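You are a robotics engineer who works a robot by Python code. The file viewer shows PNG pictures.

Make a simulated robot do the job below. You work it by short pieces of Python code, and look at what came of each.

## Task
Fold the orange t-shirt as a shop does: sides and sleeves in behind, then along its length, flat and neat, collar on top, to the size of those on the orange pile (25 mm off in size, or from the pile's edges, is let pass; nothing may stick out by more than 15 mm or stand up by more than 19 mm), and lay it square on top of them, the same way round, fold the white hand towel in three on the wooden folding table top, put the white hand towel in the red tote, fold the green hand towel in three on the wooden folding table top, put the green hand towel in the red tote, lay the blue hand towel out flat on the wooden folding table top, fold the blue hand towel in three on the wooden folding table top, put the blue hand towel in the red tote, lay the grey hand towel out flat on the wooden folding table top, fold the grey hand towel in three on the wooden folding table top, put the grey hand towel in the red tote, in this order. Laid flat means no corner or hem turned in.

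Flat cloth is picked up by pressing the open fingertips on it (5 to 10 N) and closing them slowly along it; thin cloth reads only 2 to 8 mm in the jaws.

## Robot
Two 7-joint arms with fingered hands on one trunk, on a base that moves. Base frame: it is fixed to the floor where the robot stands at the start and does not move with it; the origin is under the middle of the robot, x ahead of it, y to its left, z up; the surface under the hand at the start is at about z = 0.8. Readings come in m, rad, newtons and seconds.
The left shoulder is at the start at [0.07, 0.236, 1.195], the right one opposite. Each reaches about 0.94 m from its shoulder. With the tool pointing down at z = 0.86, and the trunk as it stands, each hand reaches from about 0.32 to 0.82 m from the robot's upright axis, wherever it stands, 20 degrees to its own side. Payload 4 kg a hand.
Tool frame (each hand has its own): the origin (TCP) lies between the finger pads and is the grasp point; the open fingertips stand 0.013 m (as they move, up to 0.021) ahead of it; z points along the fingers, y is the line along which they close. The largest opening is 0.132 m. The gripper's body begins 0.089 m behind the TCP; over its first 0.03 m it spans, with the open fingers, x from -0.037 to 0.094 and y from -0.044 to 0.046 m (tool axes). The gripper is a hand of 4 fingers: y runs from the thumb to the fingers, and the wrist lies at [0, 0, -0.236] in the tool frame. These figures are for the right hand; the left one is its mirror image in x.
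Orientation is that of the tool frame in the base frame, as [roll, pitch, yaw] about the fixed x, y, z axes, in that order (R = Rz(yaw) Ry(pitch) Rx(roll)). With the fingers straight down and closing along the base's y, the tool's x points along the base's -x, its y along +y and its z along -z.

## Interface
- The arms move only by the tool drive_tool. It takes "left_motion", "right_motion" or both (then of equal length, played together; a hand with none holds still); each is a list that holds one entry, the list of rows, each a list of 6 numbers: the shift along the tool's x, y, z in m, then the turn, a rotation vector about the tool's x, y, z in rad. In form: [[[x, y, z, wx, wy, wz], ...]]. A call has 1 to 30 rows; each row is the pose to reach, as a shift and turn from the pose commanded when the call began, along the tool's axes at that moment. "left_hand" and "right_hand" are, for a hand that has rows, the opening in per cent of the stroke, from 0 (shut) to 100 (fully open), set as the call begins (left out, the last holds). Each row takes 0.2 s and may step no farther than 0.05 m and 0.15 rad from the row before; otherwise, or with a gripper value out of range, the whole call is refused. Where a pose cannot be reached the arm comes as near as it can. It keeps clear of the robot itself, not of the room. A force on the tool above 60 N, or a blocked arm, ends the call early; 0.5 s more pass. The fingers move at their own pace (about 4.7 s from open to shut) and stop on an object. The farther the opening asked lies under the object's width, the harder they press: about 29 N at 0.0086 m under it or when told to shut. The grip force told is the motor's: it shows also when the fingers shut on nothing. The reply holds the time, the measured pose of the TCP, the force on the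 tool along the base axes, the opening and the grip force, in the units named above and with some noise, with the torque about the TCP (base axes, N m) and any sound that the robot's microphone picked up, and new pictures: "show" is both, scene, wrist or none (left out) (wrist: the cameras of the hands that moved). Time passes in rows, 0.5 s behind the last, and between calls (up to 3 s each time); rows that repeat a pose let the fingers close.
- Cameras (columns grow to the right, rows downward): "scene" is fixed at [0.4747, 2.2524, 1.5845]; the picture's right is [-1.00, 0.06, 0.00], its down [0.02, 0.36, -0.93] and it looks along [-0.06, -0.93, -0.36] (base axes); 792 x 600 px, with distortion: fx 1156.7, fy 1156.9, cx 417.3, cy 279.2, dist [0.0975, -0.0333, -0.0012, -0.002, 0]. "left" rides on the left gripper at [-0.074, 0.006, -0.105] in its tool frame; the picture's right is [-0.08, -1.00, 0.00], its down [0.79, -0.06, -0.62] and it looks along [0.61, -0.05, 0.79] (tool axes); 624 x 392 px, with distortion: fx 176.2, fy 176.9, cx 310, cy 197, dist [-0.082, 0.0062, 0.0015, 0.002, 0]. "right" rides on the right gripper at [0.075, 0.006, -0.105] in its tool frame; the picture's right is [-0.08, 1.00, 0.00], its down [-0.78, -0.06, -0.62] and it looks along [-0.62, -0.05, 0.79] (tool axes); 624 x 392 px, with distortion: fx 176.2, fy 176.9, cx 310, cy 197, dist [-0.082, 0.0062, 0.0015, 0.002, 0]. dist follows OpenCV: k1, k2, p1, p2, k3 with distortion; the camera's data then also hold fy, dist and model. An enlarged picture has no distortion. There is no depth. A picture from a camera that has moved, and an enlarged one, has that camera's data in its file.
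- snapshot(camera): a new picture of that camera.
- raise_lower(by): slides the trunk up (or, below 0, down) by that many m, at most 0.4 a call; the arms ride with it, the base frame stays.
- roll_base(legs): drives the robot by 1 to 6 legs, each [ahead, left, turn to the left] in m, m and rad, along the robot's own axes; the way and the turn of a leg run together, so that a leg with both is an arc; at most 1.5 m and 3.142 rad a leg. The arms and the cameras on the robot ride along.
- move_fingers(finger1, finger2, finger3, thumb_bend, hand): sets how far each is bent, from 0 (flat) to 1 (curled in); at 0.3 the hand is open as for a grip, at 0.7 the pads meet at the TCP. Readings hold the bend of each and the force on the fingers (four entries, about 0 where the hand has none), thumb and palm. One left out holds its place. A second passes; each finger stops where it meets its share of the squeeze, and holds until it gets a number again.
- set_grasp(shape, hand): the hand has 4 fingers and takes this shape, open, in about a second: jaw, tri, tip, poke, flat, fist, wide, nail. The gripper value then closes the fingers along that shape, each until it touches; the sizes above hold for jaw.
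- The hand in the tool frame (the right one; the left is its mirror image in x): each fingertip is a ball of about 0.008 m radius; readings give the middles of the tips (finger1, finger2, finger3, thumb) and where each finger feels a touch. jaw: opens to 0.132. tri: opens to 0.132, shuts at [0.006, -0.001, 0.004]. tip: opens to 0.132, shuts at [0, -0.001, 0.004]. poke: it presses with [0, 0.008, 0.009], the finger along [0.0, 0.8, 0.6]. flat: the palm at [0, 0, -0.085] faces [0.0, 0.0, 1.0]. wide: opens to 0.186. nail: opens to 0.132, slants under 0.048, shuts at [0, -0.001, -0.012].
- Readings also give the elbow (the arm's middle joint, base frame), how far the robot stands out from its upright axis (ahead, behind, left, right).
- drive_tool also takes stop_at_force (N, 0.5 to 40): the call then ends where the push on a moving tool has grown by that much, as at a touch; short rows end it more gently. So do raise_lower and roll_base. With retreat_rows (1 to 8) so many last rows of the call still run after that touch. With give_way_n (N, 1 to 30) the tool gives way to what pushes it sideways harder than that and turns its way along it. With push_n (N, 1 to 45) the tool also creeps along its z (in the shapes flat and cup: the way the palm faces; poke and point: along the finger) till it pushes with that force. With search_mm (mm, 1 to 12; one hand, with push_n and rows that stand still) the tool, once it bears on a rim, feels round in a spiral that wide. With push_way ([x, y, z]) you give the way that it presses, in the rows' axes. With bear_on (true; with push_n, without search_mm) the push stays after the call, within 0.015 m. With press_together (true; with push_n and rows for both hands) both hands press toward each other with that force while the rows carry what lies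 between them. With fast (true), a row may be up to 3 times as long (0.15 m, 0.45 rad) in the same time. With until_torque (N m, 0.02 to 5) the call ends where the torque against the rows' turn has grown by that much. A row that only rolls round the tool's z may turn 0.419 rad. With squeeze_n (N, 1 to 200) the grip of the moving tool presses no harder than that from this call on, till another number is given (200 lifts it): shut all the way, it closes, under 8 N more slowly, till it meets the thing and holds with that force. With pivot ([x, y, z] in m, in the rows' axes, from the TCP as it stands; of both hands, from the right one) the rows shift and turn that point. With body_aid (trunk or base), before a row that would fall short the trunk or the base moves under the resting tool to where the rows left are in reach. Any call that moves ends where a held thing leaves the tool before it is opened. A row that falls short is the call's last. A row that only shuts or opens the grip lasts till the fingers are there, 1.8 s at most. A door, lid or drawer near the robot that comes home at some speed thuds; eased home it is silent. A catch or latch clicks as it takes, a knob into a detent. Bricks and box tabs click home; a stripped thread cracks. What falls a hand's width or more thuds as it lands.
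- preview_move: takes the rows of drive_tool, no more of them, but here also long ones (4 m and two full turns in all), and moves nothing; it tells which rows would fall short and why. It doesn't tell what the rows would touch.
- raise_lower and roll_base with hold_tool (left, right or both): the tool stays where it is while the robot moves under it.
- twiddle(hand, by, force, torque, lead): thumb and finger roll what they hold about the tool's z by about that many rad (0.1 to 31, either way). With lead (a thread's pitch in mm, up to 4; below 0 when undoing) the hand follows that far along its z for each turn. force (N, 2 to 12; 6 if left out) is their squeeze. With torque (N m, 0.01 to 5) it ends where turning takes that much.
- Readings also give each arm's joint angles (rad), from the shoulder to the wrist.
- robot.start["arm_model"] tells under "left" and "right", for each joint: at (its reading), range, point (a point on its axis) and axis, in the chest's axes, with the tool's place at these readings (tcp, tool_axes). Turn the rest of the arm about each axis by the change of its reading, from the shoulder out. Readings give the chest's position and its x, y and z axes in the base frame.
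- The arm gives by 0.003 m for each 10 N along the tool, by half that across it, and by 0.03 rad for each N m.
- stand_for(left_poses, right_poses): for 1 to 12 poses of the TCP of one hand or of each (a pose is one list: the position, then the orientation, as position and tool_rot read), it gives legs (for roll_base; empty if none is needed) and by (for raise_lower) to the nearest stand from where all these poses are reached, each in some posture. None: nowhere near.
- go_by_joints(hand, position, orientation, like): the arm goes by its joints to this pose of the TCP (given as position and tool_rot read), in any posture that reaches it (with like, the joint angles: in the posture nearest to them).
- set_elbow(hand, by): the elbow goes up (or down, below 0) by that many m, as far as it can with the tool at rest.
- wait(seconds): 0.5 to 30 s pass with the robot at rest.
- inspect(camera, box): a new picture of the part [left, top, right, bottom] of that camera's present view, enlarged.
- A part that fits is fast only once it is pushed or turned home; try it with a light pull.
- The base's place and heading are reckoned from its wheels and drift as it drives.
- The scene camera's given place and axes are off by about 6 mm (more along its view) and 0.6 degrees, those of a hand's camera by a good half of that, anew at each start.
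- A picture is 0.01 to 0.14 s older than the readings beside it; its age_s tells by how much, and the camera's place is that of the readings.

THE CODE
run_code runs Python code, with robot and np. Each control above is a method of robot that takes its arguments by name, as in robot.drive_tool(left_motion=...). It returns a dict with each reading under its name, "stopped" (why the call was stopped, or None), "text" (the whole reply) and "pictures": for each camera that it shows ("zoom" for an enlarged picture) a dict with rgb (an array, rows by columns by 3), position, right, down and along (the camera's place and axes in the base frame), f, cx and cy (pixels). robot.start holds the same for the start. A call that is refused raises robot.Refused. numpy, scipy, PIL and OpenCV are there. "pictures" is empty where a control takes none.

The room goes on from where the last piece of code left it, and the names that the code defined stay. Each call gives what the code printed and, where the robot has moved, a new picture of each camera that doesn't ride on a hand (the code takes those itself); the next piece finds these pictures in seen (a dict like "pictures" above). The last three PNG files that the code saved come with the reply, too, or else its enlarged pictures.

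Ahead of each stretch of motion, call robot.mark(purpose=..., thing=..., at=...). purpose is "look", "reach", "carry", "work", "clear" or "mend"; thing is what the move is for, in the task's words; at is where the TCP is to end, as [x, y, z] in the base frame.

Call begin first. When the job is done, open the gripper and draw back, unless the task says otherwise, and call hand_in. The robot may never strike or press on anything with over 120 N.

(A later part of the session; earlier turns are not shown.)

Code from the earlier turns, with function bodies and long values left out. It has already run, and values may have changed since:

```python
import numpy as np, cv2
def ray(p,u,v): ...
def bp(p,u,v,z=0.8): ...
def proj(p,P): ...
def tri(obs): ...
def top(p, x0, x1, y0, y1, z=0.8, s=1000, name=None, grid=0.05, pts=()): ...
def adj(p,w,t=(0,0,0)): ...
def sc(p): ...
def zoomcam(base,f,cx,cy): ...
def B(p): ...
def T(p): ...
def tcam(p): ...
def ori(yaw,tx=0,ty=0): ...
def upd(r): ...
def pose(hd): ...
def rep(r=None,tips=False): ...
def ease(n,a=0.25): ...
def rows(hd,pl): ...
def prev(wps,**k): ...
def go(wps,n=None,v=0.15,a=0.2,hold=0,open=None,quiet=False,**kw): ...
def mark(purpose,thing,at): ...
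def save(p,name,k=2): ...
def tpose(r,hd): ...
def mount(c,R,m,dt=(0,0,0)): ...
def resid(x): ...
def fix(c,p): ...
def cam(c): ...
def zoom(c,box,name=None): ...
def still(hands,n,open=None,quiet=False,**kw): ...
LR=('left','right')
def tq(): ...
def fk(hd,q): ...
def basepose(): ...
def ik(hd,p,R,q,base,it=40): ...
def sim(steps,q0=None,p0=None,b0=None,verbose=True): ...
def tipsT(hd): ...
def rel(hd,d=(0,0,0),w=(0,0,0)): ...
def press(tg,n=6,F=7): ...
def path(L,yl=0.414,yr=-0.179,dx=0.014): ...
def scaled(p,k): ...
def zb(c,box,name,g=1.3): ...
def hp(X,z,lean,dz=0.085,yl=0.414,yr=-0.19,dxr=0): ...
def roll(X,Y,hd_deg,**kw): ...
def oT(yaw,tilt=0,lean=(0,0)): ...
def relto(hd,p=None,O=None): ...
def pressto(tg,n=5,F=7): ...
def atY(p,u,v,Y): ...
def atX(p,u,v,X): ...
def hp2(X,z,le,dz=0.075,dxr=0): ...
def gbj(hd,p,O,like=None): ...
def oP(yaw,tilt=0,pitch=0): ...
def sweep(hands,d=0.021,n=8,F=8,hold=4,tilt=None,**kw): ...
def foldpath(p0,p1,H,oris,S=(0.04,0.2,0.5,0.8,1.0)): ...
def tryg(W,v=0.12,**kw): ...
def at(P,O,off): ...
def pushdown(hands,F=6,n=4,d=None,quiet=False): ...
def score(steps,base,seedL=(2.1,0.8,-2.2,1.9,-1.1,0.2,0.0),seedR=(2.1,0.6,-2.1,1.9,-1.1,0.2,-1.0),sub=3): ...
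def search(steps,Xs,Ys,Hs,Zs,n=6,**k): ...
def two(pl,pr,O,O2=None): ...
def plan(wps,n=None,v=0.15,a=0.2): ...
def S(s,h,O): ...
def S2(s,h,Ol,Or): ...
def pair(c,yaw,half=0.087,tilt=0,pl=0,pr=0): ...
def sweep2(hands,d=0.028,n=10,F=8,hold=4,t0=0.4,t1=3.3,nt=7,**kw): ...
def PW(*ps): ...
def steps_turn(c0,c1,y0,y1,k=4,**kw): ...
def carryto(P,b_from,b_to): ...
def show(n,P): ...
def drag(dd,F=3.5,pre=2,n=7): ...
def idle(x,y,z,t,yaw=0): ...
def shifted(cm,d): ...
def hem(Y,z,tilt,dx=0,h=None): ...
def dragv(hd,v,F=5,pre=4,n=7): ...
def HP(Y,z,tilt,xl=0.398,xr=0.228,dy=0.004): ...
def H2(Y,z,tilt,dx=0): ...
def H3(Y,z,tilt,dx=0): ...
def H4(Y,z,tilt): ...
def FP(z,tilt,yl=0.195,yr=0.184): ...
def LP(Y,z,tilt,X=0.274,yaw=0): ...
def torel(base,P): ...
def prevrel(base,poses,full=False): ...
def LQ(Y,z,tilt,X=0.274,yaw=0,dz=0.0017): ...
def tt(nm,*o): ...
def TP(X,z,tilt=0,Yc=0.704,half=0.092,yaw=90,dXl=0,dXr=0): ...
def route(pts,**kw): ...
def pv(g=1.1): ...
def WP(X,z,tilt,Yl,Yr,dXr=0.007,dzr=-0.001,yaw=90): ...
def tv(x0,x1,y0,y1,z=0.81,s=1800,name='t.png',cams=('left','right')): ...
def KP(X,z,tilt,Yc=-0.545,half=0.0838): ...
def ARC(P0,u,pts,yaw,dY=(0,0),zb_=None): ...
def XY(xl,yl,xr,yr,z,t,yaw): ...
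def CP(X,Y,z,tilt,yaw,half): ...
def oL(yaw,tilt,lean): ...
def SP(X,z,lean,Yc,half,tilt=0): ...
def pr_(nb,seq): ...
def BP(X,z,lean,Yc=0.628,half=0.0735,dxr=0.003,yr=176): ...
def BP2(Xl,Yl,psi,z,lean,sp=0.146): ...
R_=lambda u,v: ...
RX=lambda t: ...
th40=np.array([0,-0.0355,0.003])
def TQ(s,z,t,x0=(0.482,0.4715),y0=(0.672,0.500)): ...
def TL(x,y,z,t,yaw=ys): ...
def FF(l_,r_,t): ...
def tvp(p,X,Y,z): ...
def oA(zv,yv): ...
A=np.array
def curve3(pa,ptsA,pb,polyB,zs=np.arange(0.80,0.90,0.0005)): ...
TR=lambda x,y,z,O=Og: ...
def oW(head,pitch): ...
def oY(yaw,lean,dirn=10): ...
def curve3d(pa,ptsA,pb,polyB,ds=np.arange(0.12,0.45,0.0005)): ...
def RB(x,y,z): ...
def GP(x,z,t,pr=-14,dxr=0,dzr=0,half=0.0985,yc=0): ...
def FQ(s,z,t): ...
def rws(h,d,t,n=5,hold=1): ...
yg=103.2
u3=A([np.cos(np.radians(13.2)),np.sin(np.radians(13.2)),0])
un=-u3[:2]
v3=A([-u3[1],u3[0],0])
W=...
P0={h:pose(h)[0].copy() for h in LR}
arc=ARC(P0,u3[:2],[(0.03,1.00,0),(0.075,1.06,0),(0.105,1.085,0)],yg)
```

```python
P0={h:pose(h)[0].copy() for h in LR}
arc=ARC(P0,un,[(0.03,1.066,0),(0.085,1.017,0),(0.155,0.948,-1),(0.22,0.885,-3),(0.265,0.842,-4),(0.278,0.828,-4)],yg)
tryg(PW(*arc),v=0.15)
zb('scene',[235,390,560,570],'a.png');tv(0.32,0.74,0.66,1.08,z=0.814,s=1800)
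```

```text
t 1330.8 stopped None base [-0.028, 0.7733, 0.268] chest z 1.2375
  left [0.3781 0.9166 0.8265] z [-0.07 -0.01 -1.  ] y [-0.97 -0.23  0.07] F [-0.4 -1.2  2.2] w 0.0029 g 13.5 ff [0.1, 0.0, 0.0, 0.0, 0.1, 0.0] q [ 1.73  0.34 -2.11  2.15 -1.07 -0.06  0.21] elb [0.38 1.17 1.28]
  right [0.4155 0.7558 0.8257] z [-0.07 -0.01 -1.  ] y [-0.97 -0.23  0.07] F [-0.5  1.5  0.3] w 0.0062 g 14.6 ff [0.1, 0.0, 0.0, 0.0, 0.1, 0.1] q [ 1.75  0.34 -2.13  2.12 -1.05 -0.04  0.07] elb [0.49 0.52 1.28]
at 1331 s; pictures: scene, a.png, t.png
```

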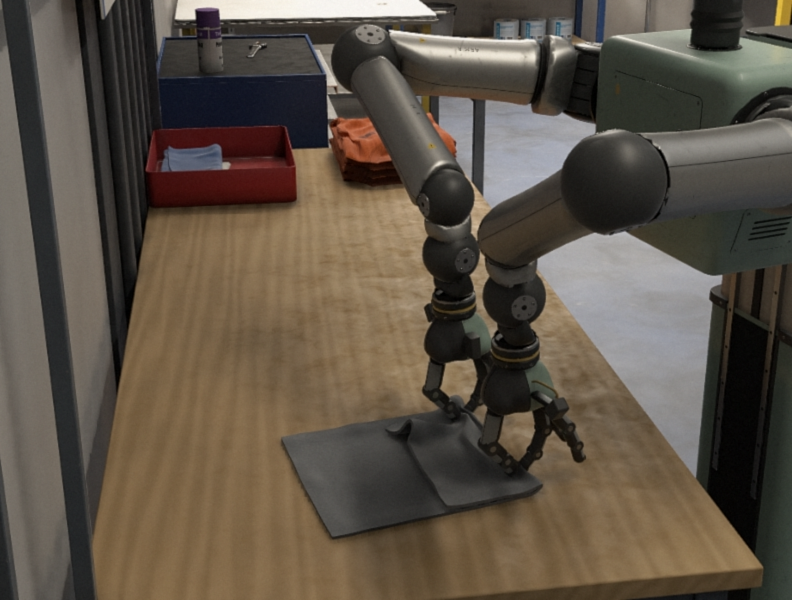

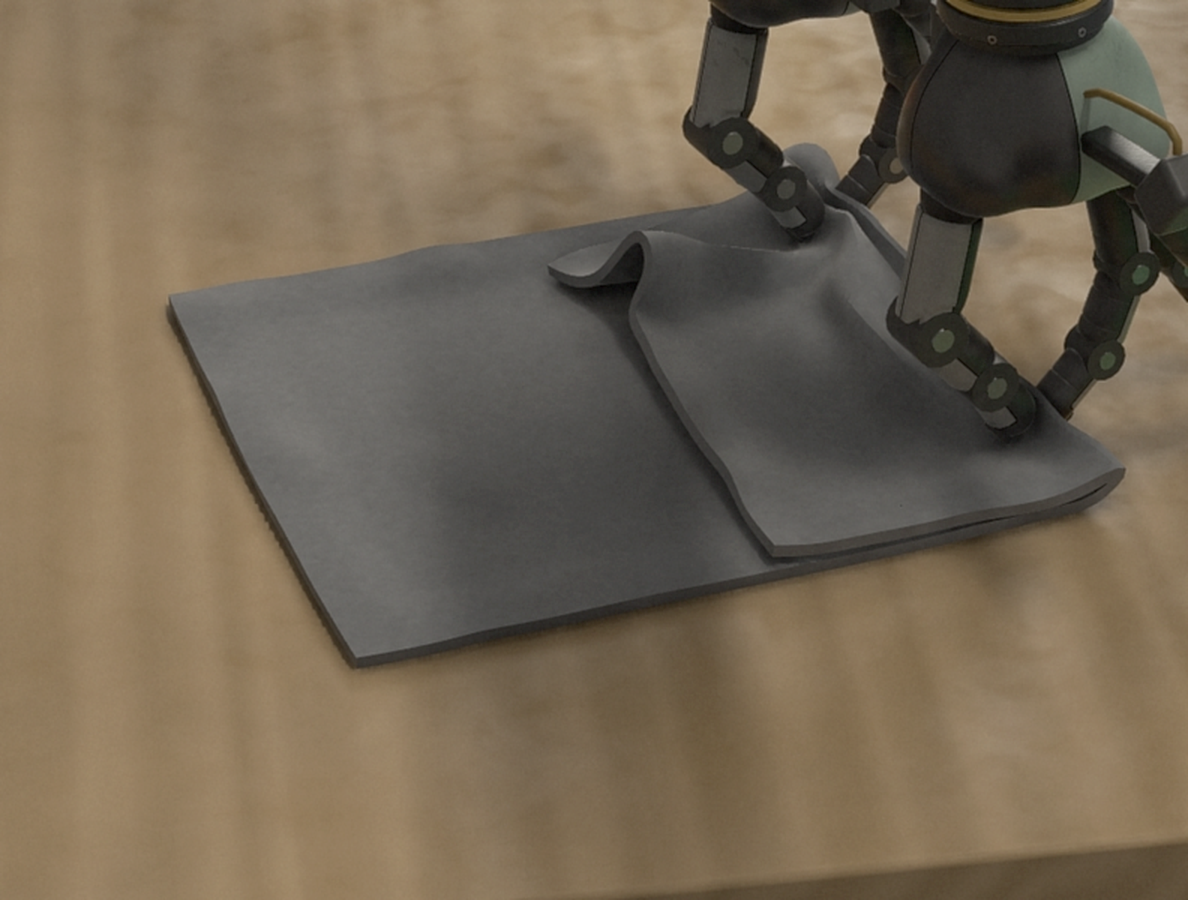

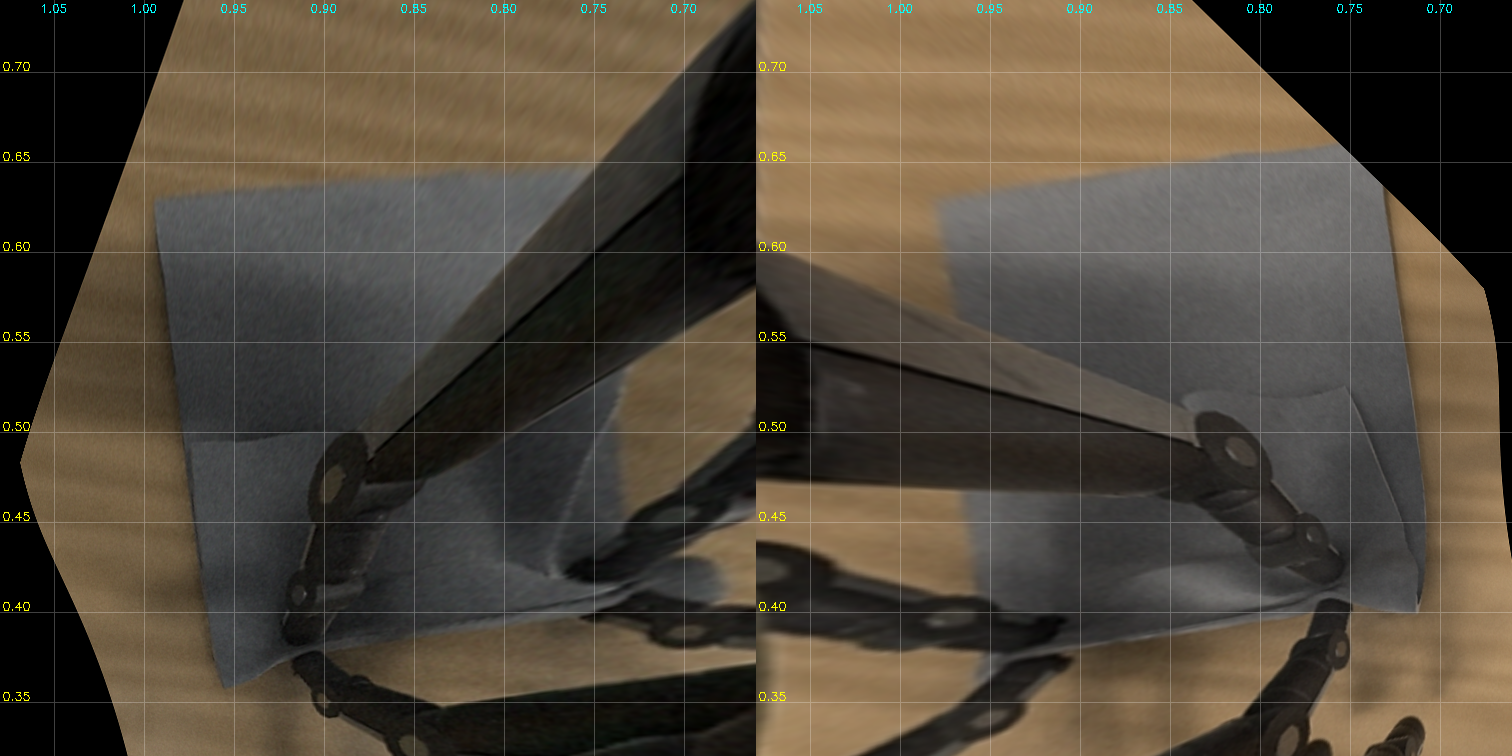

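```python
pl,pr=pose('left')[0],pose('right')[0]
tryg({h:[(pose(h)[0]-u3*0.010+[0,0,0.003],oP(yg,-4))] for h in LR},n=4,open=40,squeeze_n=200,quiet=True)
tryg({h:[(pose(h)[0]+[0.005,0,0.03],oP(100,-4)),(pose(h)[0]+[0.07,0.008,0.062],oP(98,-4))] for h in LR},v=0.1)
zb('scene',[235,390,560,570],'a.png');tv(0.32,0.74,0.66,1.08,z=0.814,s=1800)
```

```text
t 1333.7 stopped None base [-0.028, 0.7734, 0.268] chest z 1.2379
  left [0.438  0.9227 0.8908] z [-0.07 -0.02 -1.  ] y [-0.99 -0.14  0.07] F [-1.  -0.3  1.7] w 0.0526 g 0.1 ff [0.0, 0.2, 0.1, 0.1, 0.0, 0.0] q [ 1.87  0.37 -2.04  2.03 -1.12  0.16  0.01] elb [0.37 1.17 1.32]
  right [0.4756 0.7612 0.891 ] z [-0.07 -0.01 -1.  ] y [-0.99 -0.14  0.07] F [-0.5  0.7  0.9] w 0.0524 g 0.0 ff [0.0, 0.1, 0.1, 0.1, 0.1, 0.1] q [ 1.88  0.39 -2.07  2.02 -1.11  0.17  0.05] elb [0.48 0.51 1.33]
at 1334 s; pictures: scene, a.png, t.png
```

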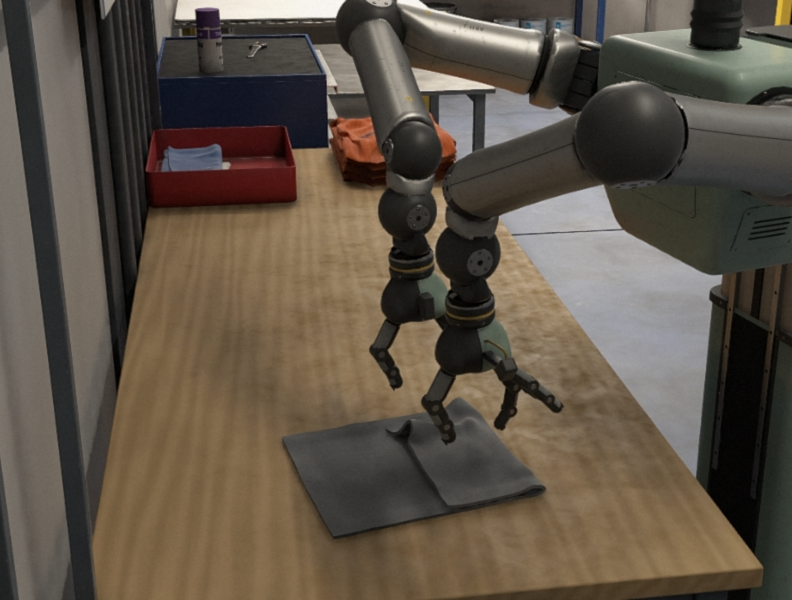

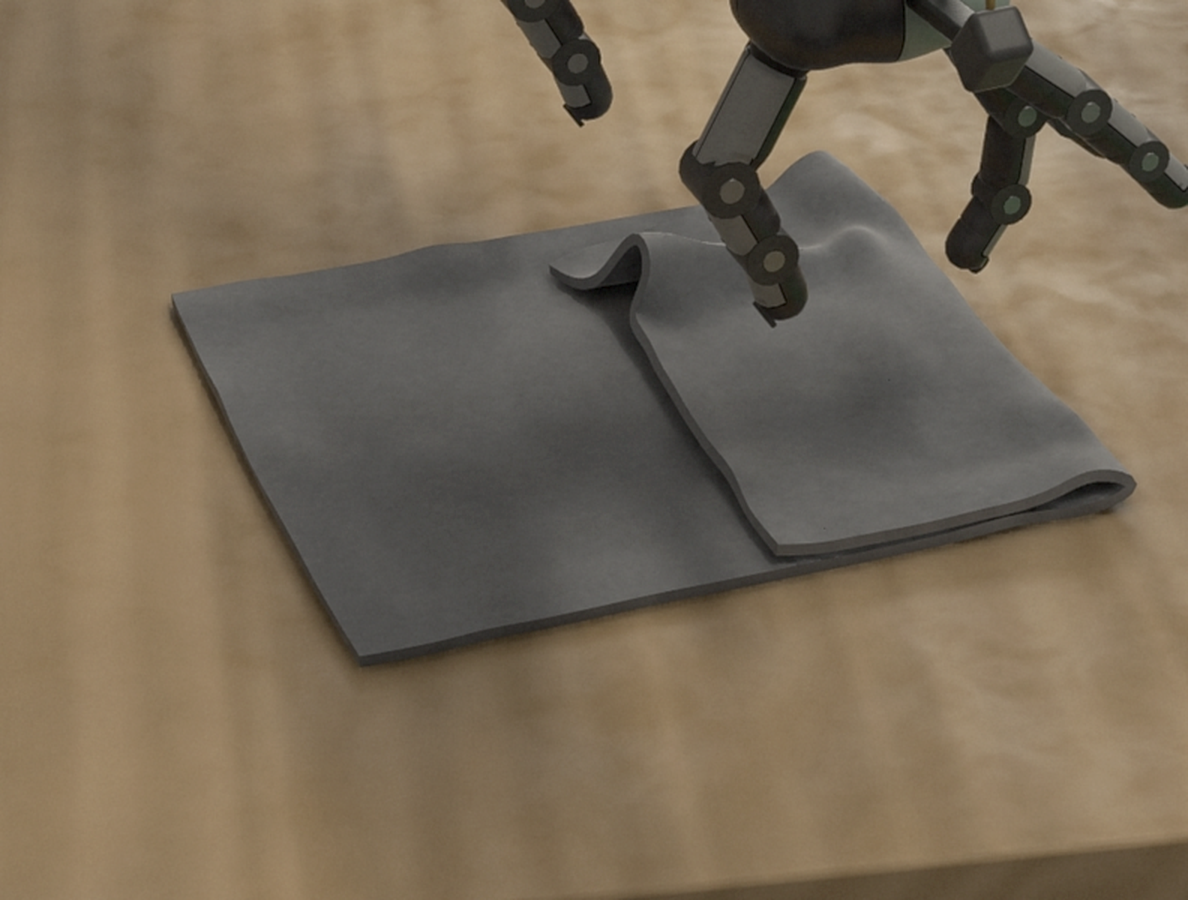

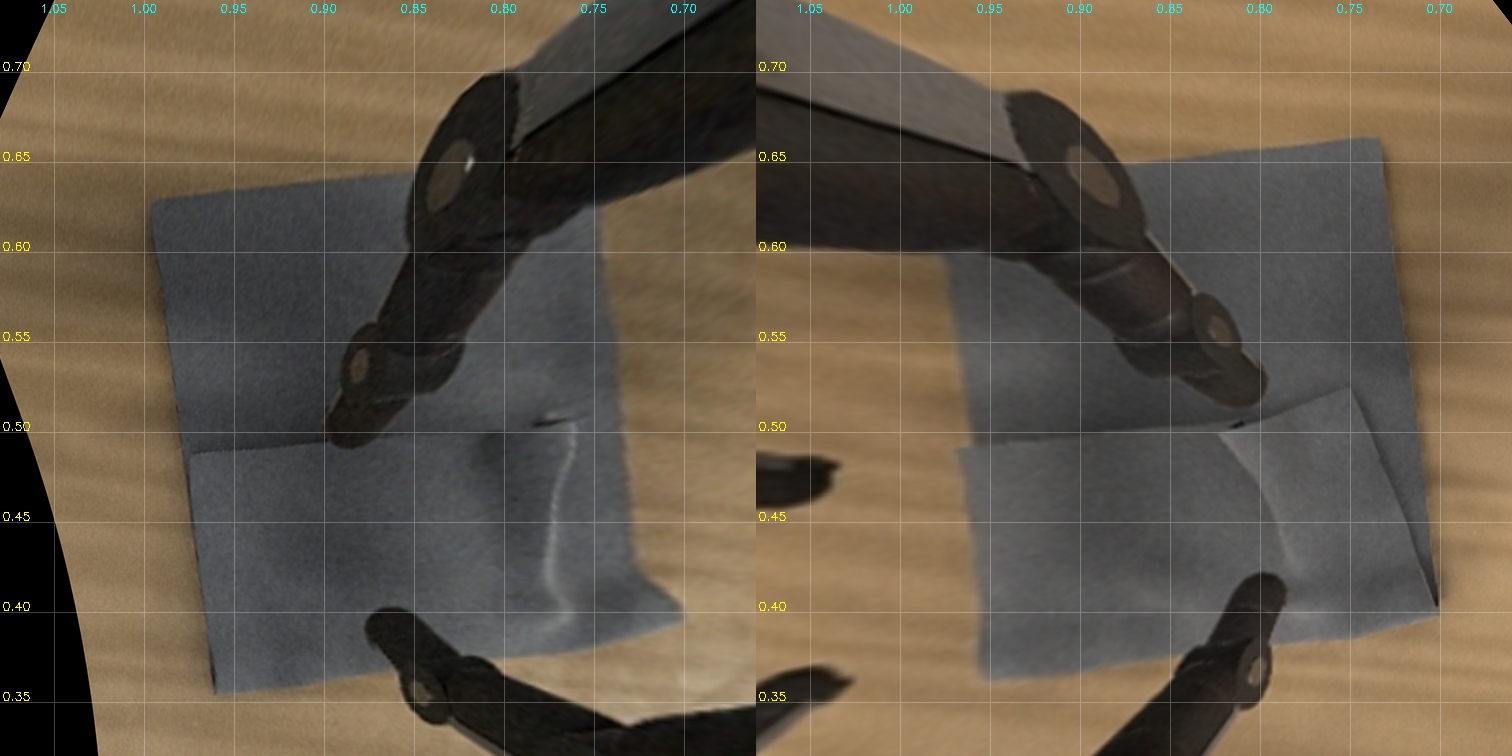

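```python
yg=97.4;u3=A([np.cos(np.radians(7.4)),np.sin(np.radians(7.4)),0]);un=-u3[:2]
Og={'left':oP(yg,-3),'right':oP(yg,-2.6)}
Pg={'left':A([0.615,0.950,0.821]),'right':A([0.638,0.772,0.8195])}
Os=oP(yg,-14)
mark('mend','grey hand towel',at([0.505,0.70,0.822],Os,th40)[0])
tryg({'left':[(A([0.53,0.945,0.885]),Og['left']),(Pg['left']+[0,0,0.04],Og['left']),(Pg['left']+[0,0,0.022],Og['left'])],
      'right':[at([0.495,0.795,0.878],oP(yg,-9),th40),at([0.486,0.834,0.848],Os,th40),at([0.486,0.834,0.8215],Os,th40)]},v=0.13,quiet=True)
print(np.round(tipsT('right')[[1,3]],4))
tryg({'right':[at([0.494,0.77,0.8208],Os,th40),at([0.502,0.722,0.8208],Os,th40),at([0.505,0.700,0.824],Os,th40)]},v=0.07)
zb('scene',[235,390,560,570],'a.png');tv(0.32,0.74,0.66,1.08,z=0.814,s=1800)
```

```text
[[0.4183 0.826  0.8368]
 [0.4868 0.8344 0.8205]]
t 1339.5 stopped None base [-0.028, 0.7733, 0.268] chest z 1.2383
  left [0.6152 0.9495 0.8432] z [-0.06  0.   -1.  ] y [-0.99 -0.13  0.05] F [-0.9 -0.   1.7] w 0.0526 g 0.0 ff [0.1, 0.0, 0.0, 0.0, 0.0, 0.1] q [ 1.74  0.11 -2.19  1.24 -1.07  0.39 -0.46] elb [0.4  1.09 1.28]
  right [0.4712 0.6949 0.836 ] z [-0.24 -0.03 -0.97] y [-0.96 -0.12  0.24] F [-0.7  1.1  0.9] w 0.0528 g 0.0 ff [0.1, 0.0, 0.0, 0.0, 0.0, 0.1] q [ 1.8   0.5  -2.2   1.93 -1.06  0.25 -0.15] elb [0.48 0.47 1.29]
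at 1340 s; pictures: scene, a.png, t.png
```

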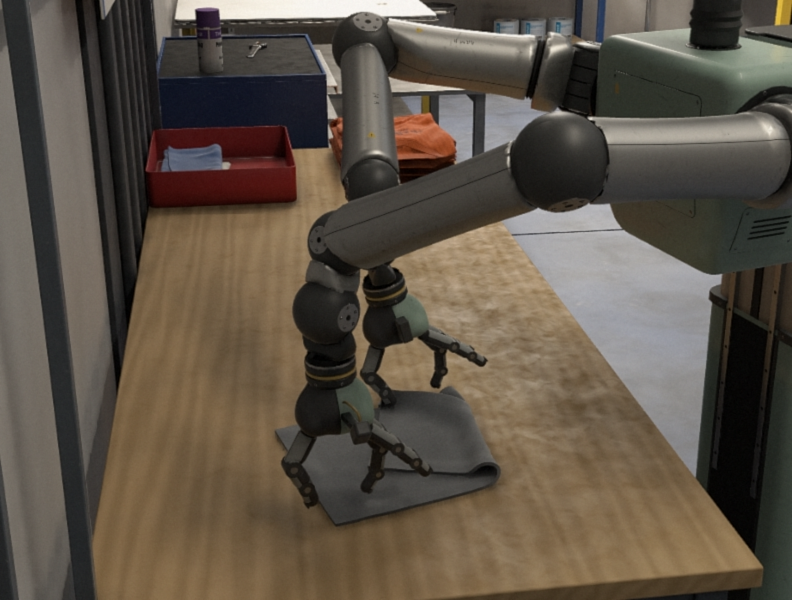

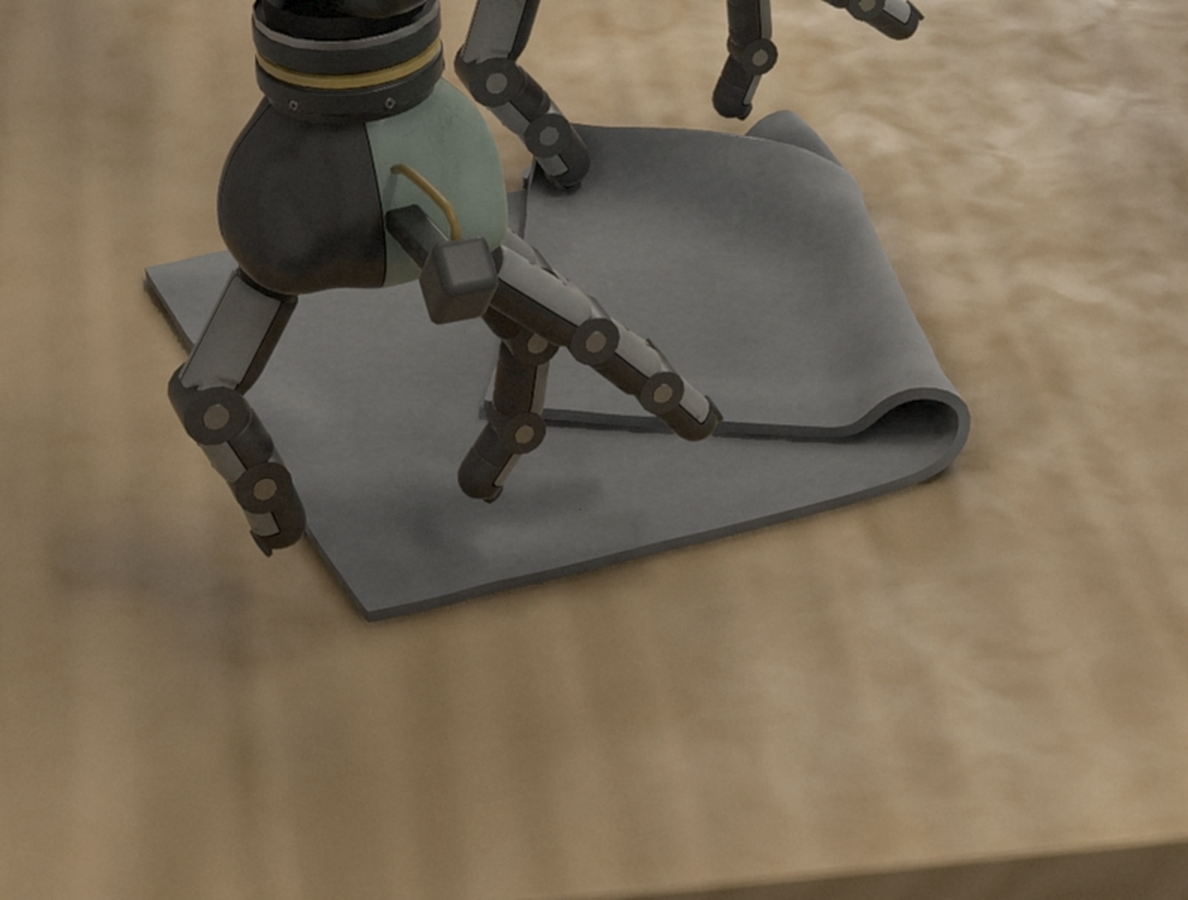

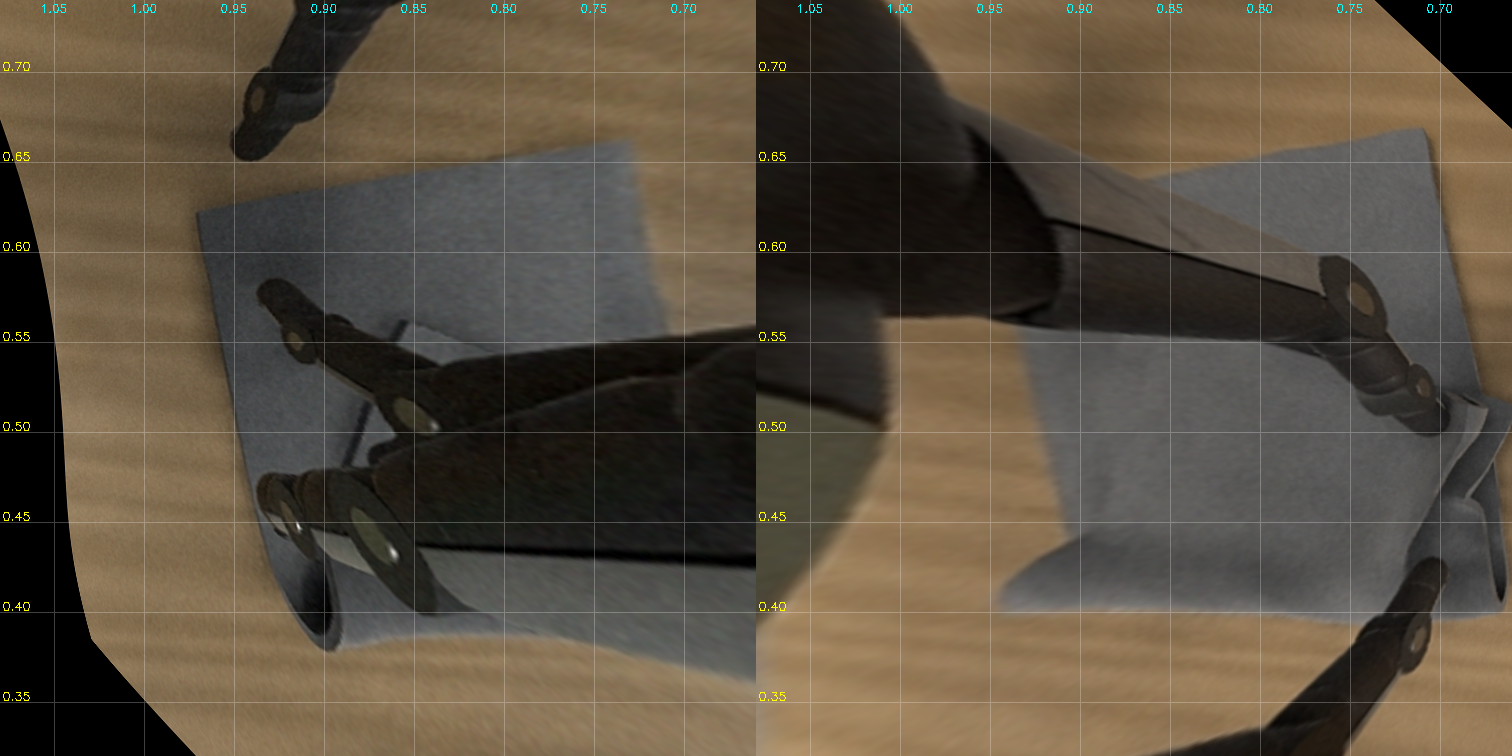

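```python
yg=100.3;u3=A([np.cos(np.radians(10.3)),np.sin(np.radians(10.3)),0]);un=-u3[:2]
Og={'left':oP(yg,-3),'right':oP(yg,-2.6)}
Pg={'left':A([0.609,0.926,0.821]),'right':A([0.642,0.745,0.8195])}
mark('mend','grey hand towel',0.5*(Pg['left']+Pg['right']))
pr=pose('right')[0];pl=pose('left')[0]
tryg({'left':[(pl,Og['left']),(0.5*(pl+Pg['left'])+[0,0,0.01],Og['left']),(Pg['left']+[0,0,0.02],Og['left'])],
      'right':[(pr+[0.002,0.004,0.04],oP(yg,-11)),(A([0.57,0.73,0.875]),oP(yg,-5)),(Pg['right']+[0,0,0.02],Og['right'])]},v=0.13,quiet=True)
for h in LR: print(h,np.round(tipsT(h)[[1,3]],4))
zb('scene',[235,380,560,560],'a.png');tv(0.32,0.74,0.62,1.04,z=0.810,s=1800)
```

```text
left [[0.5751 0.9207 0.8381]
 [0.644  0.9333 0.836 ]]
right [[0.6074 0.7394 0.8361]
 [0.677  0.7523 0.8333]]
at 1343 s; pictures: scene, a.png, t.png
```

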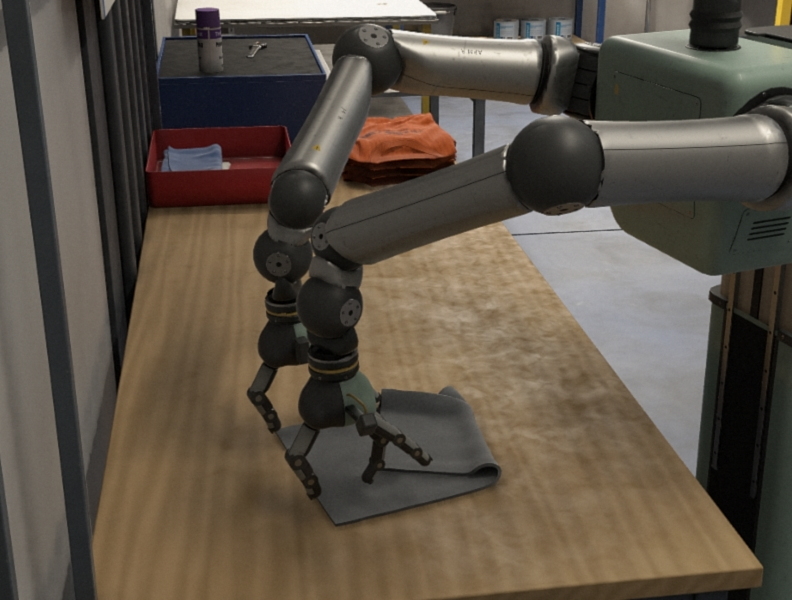

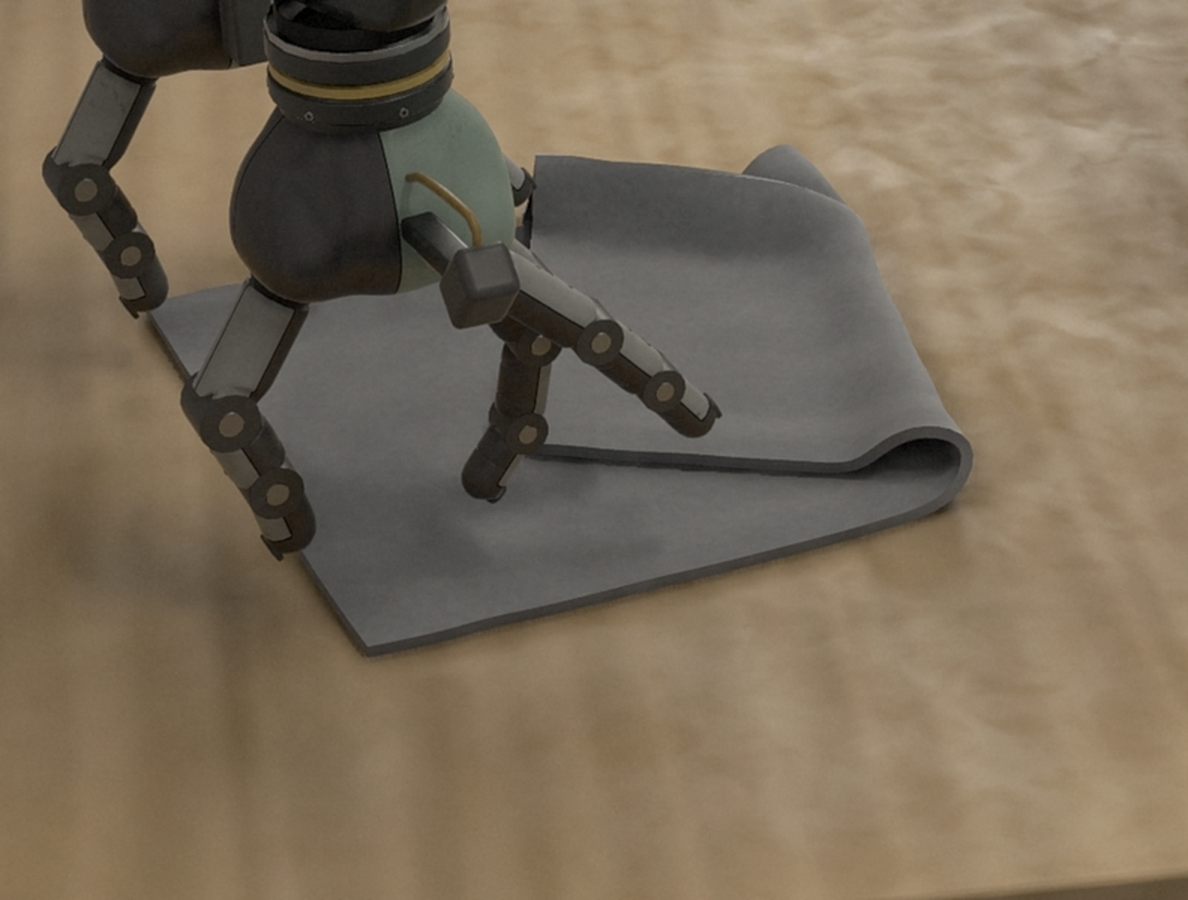

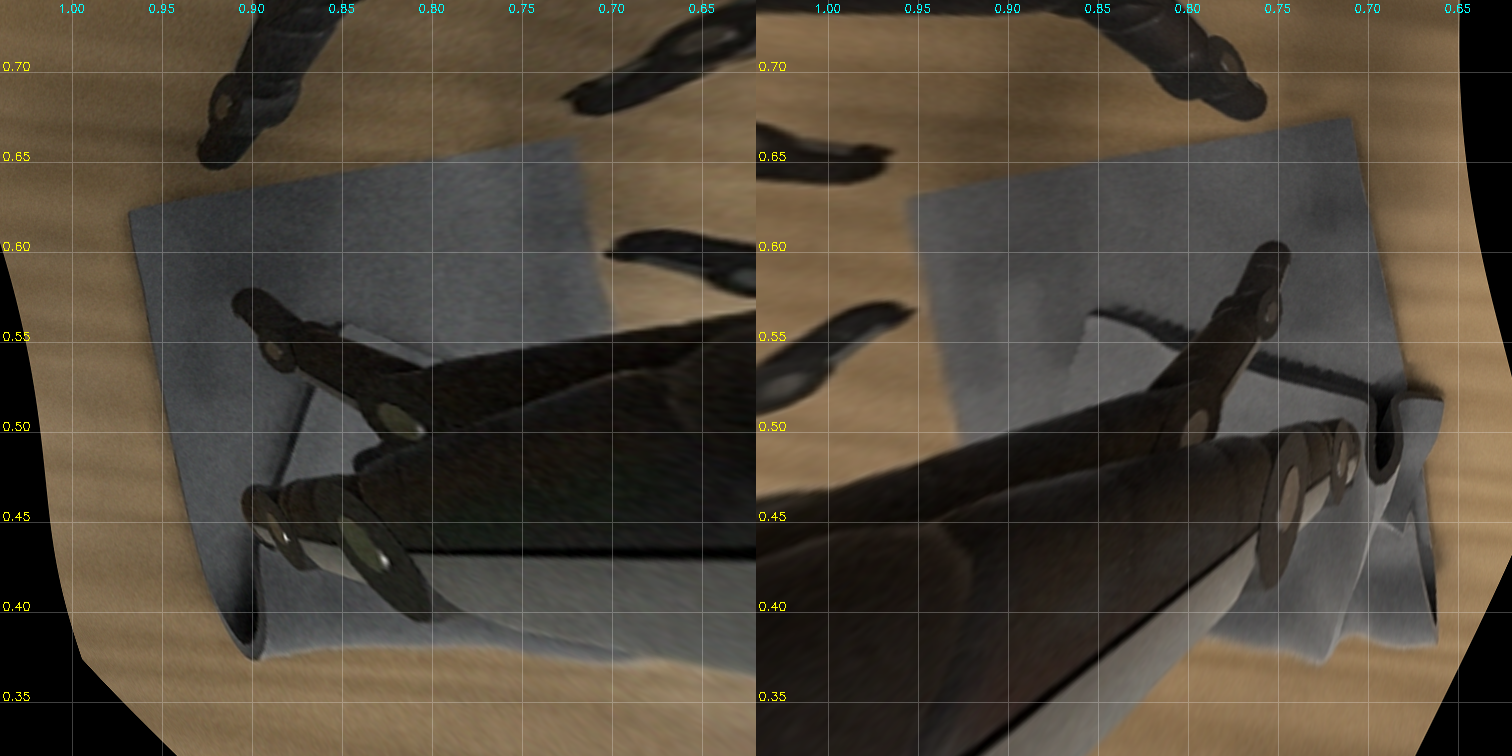

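```python
Pg['left']+=[-0.002,0,0];Pg['right']+=[0.004,0.001,0]
tryg({h:[(Pg[h],Og[h])] for h in LR},n=3,quiet=True)
pressto({h:(None,Og[h]) for h in LR},5,7)
sweep2(LR,d=-0.027,n=10,F=7,hold=4,t0=-0.3,t1=-2.4)
zb('scene',[235,380,560,560],'a.png');pv(1.5)
```

```text
t 1345.3 stopped None base [-0.028, 0.7733, 0.268] chest z 1.2395
  left [0.6068 0.9257 0.8172] z [-0.05 -0.01 -1.  ] y [-0.98 -0.18  0.05] F [-0.7 -0.2  5.7] w 0.0528 g 0.0 ff [0.0, 0.0, 0.1, 0.0, 3.0, 0.0] q [ 1.67  0.09 -2.17  1.23 -1.06  0.33 -0.38] elb [0.41 1.08 1.26]
  right [0.6465 0.7462 0.8153] z [-0.04 -0.01 -1.  ] y [-0.98 -0.18  0.04] F [ 0.6 -0.3  7.1] w 0.053 g 0.1 ff [0.1, 0.0, 0.0, 0.0, 6.0, 0.0] q [ 1.69  0.26 -2.19  1.32 -1.04  0.29 -0.49] elb [0.5  0.55 1.26]
   left tool torque [ 0.34 -0.04 -0.01] tool F [ 0.1  1.  -5.7]
   right tool torque [0.29 0.14 0.04] tool F [ 0.4 -0.2 -7.1]
t 1348.6 stopped None base [-0.028, 0.7733, 0.268] chest z 1.2393
  left [0.5811 0.921  0.8179] z [-0.09 -0.02 -1.  ] y [-0.98 -0.18  0.09] F [-0.2 -0.6  5.2] w 0.002 g 28.8 ff [0.1, 0.1, 0.1, 0.0, 1.6, 0.1] q [ 1.68  0.11 -2.14  1.31 -1.08  0.33 -0.35] elb [0.41 1.09 1.26]
    tips [[-0.0235, 0.0908, -0.0029], [0.0001, 0.0061, 0.0053], [0.0235, 0.0899, -0.0016], [-0.0003, -0.0146, 0.0036]] [0.14, 0.71, 0.14, 0.68]
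  right [0.6194 0.742  0.8153] z [-0.09 -0.01 -1.  ] y [-0.98 -0.18  0.09] F [-0.1  1.5  4.7] w 0.0009 g 29.4 ff [0.0, 0.1, 0.1, 0.1, 1.2, 0.1] q [ 1.7   0.3  -2.18  1.4  -1.06  0.29 -0.46] elb [0.5  0.54 1.26]
    tips [[0.0238, 0.0982, -0.0079], [-0.0001, 0.0065, 0.0052], [-0.0227, 0.0986, -0.0099], [0.0002, -0.013, 0.0038]] [0.05, 0.71, 0.05, 0.67]
at 1349 s; pictures: scene, a.png, lr.png
```

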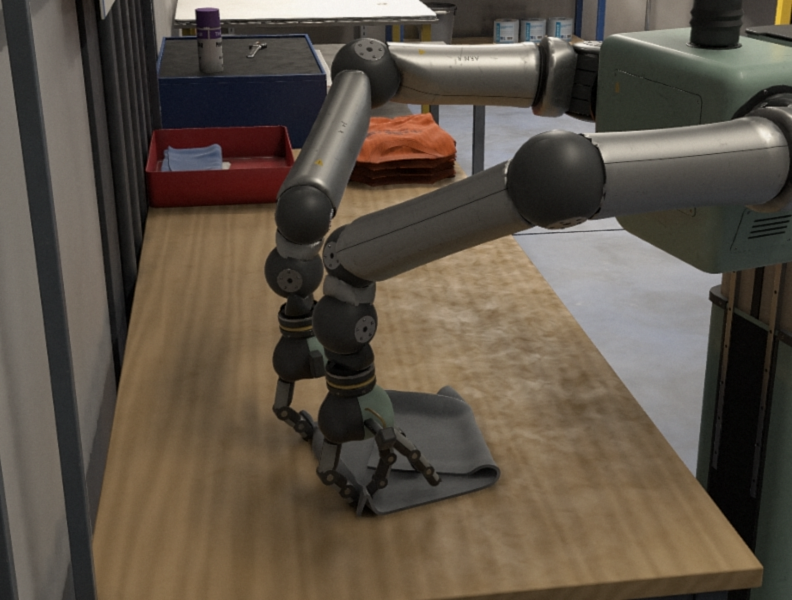

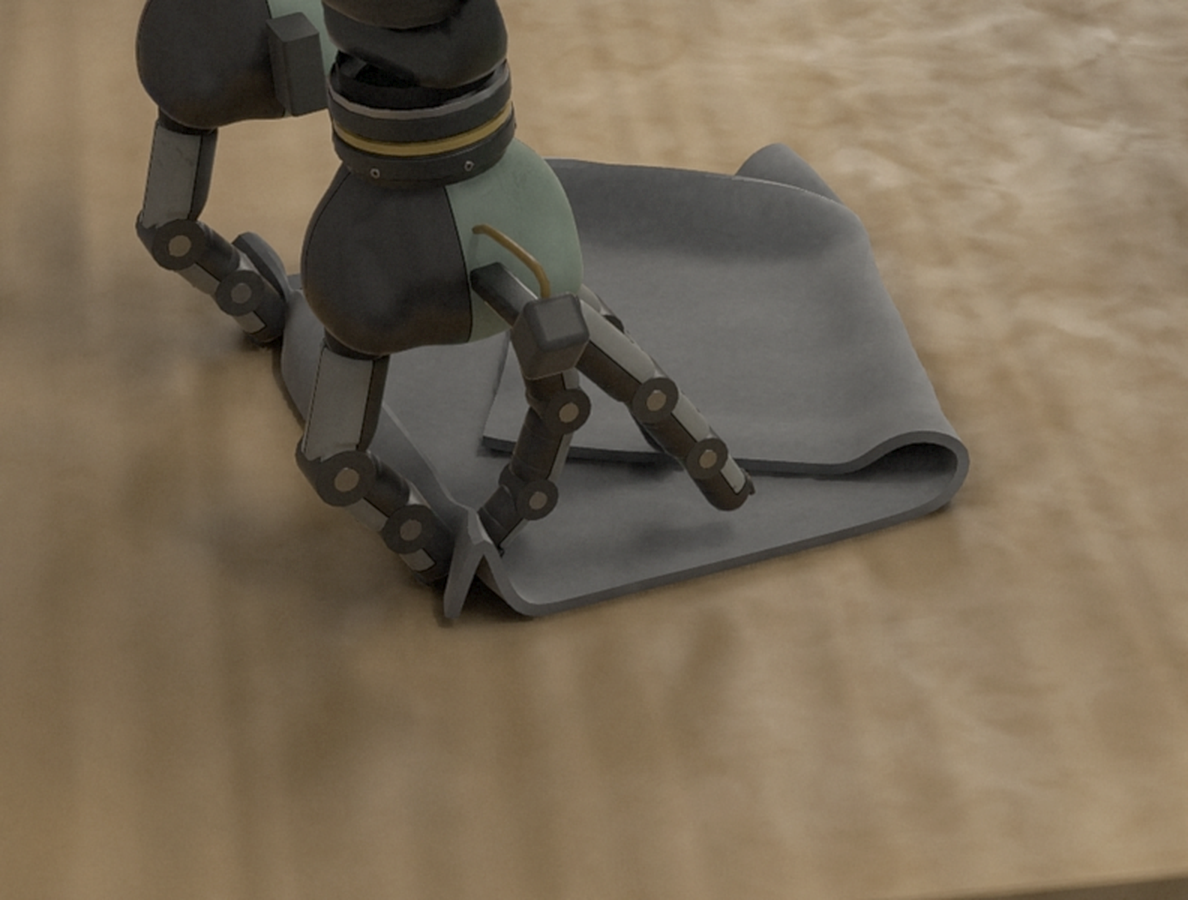

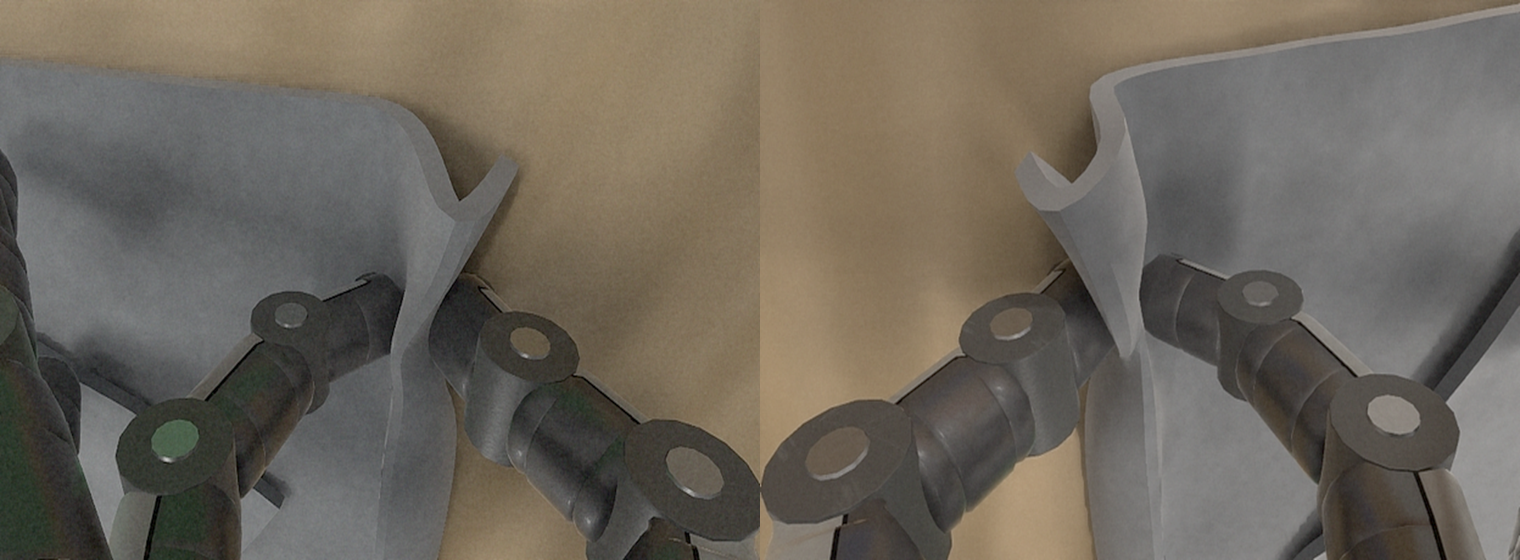

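```python
P0={h:pose(h)[0].copy() for h in LR}
lift=ARC(P0,un,[(0.02,0.88,-4),(0.08,0.99,-3),(0.16,1.10,0),(0.215,1.17,0),(0.222,1.198,0)],yg)
prev(PW(*lift))
for t in (0,10,20):
    l2=ARC(P0,un,[(0.02,0.88,-4),(0.08,0.99,-3),(0.16,1.10,-t/2),(0.215,1.17,-t),(0.222,1.198,-t)],yg)
    print(t);prev(PW(*l2))
```

```text
every row is in reach
left fingertips at the last pose, as now bent (base frame): [[0.192, 0.911, 1.196], [0.274, 0.909, 1.192], [0.204, 0.866, 1.196], [0.294, 0.914, 1.193]]
right fingertips at the last pose, as now bent (base frame): [[0.252, 0.69, 1.199], [0.329, 0.735, 1.19], [0.238, 0.733, 1.2], [0.348, 0.74, 1.192]]
0
every row is in reach
left fingertips at the last pose, as now bent (base frame): [[0.192, 0.911, 1.196], [0.274, 0.909, 1.192], [0.204, 0.866, 1.196], [0.294, 0.914, 1.193]]
right fingertips at the last pose, as now bent (base frame): [[0.252, 0.69, 1.199], [0.329, 0.735, 1.19], [0.238, 0.733, 1.2], [0.348, 0.74, 1.192]]
10
every row is in reach
left fingertips at the last pose, as now bent (base frame): [[0.193, 0.911, 1.211], [0.274, 0.909, 1.193], [0.205, 0.866, 1.211], [0.293, 0.914, 1.19]]
right fingertips at the last pose, as now bent (base frame): [[0.254, 0.69, 1.215], [0.328, 0.734, 1.191], [0.24, 0.734, 1.216], [0.348, 0.74, 1.189]]
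20
every row is in reach
left fingertips at the last pose, as now bent (base frame): [[0.197, 0.912, 1.225], [0.273, 0.909, 1.194], [0.209, 0.867, 1.225], [0.291, 0.914, 1.188]]
right fingertips at the last pose, as now bent (base frame): [[0.259, 0.691, 1.23], [0.328, 0.734, 1.192], [0.245, 0.735, 1.232], [0.347, 0.739, 1.187]]
at 1349 s; pictures: scene
```

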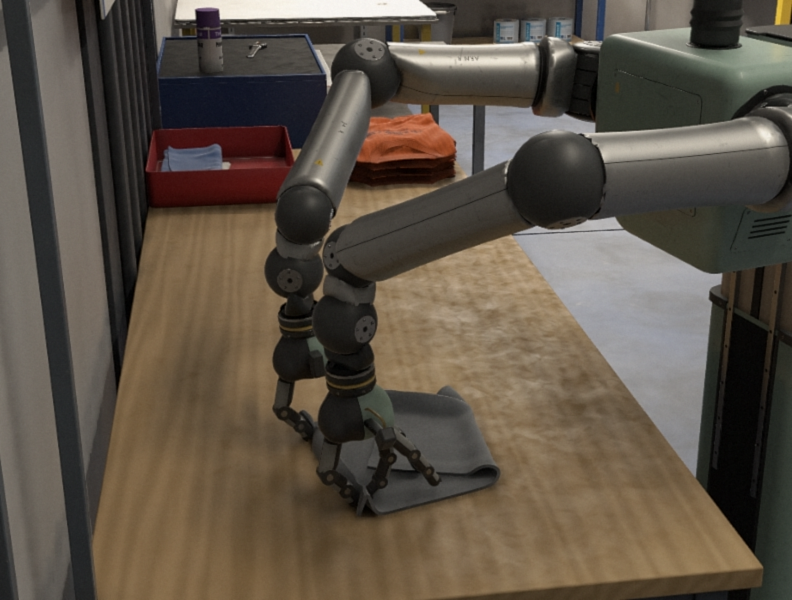

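```python
mark('mend','grey hand towel',0.5*(lift[-1]['left'][0]+lift[-1]['right'][0]))
tryg(PW(*lift),v=0.16,hold=1)
zb('scene',[330,130,700,540],'a.png')
```

```text
t 1352.7 stopped None base [-0.028, 0.7733, 0.268] chest z 1.2381
  left [0.3622 0.8816 1.1972] z [-0. -0. -1.] y [-0.98 -0.18  0.  ] F [-0.9 -0.3  1.6] w 0.002 g 28.9 ff [0.1, 0.0, 0.1, 0.0, 0.1, 0.1] q [ 2.55  0.41 -1.69  2.14 -1.27  0.9   0.25] elb [0.23 1.16 1.51]
  right [0.4008 0.7025 1.1948] z [-0.01  0.   -1.  ] y [-0.98 -0.17  0.01] F [-0.6  0.3 -0.1] w 0.0011 g 29.2 ff [0.1, 0.0, 0.0, 0.0, 0.1, 0.0] q [ 2.65  0.62 -1.84  2.24 -1.3   0.92  0.06] elb [0.33 0.41 1.5 ]
at 1353 s; pictures: scene, a.png
```

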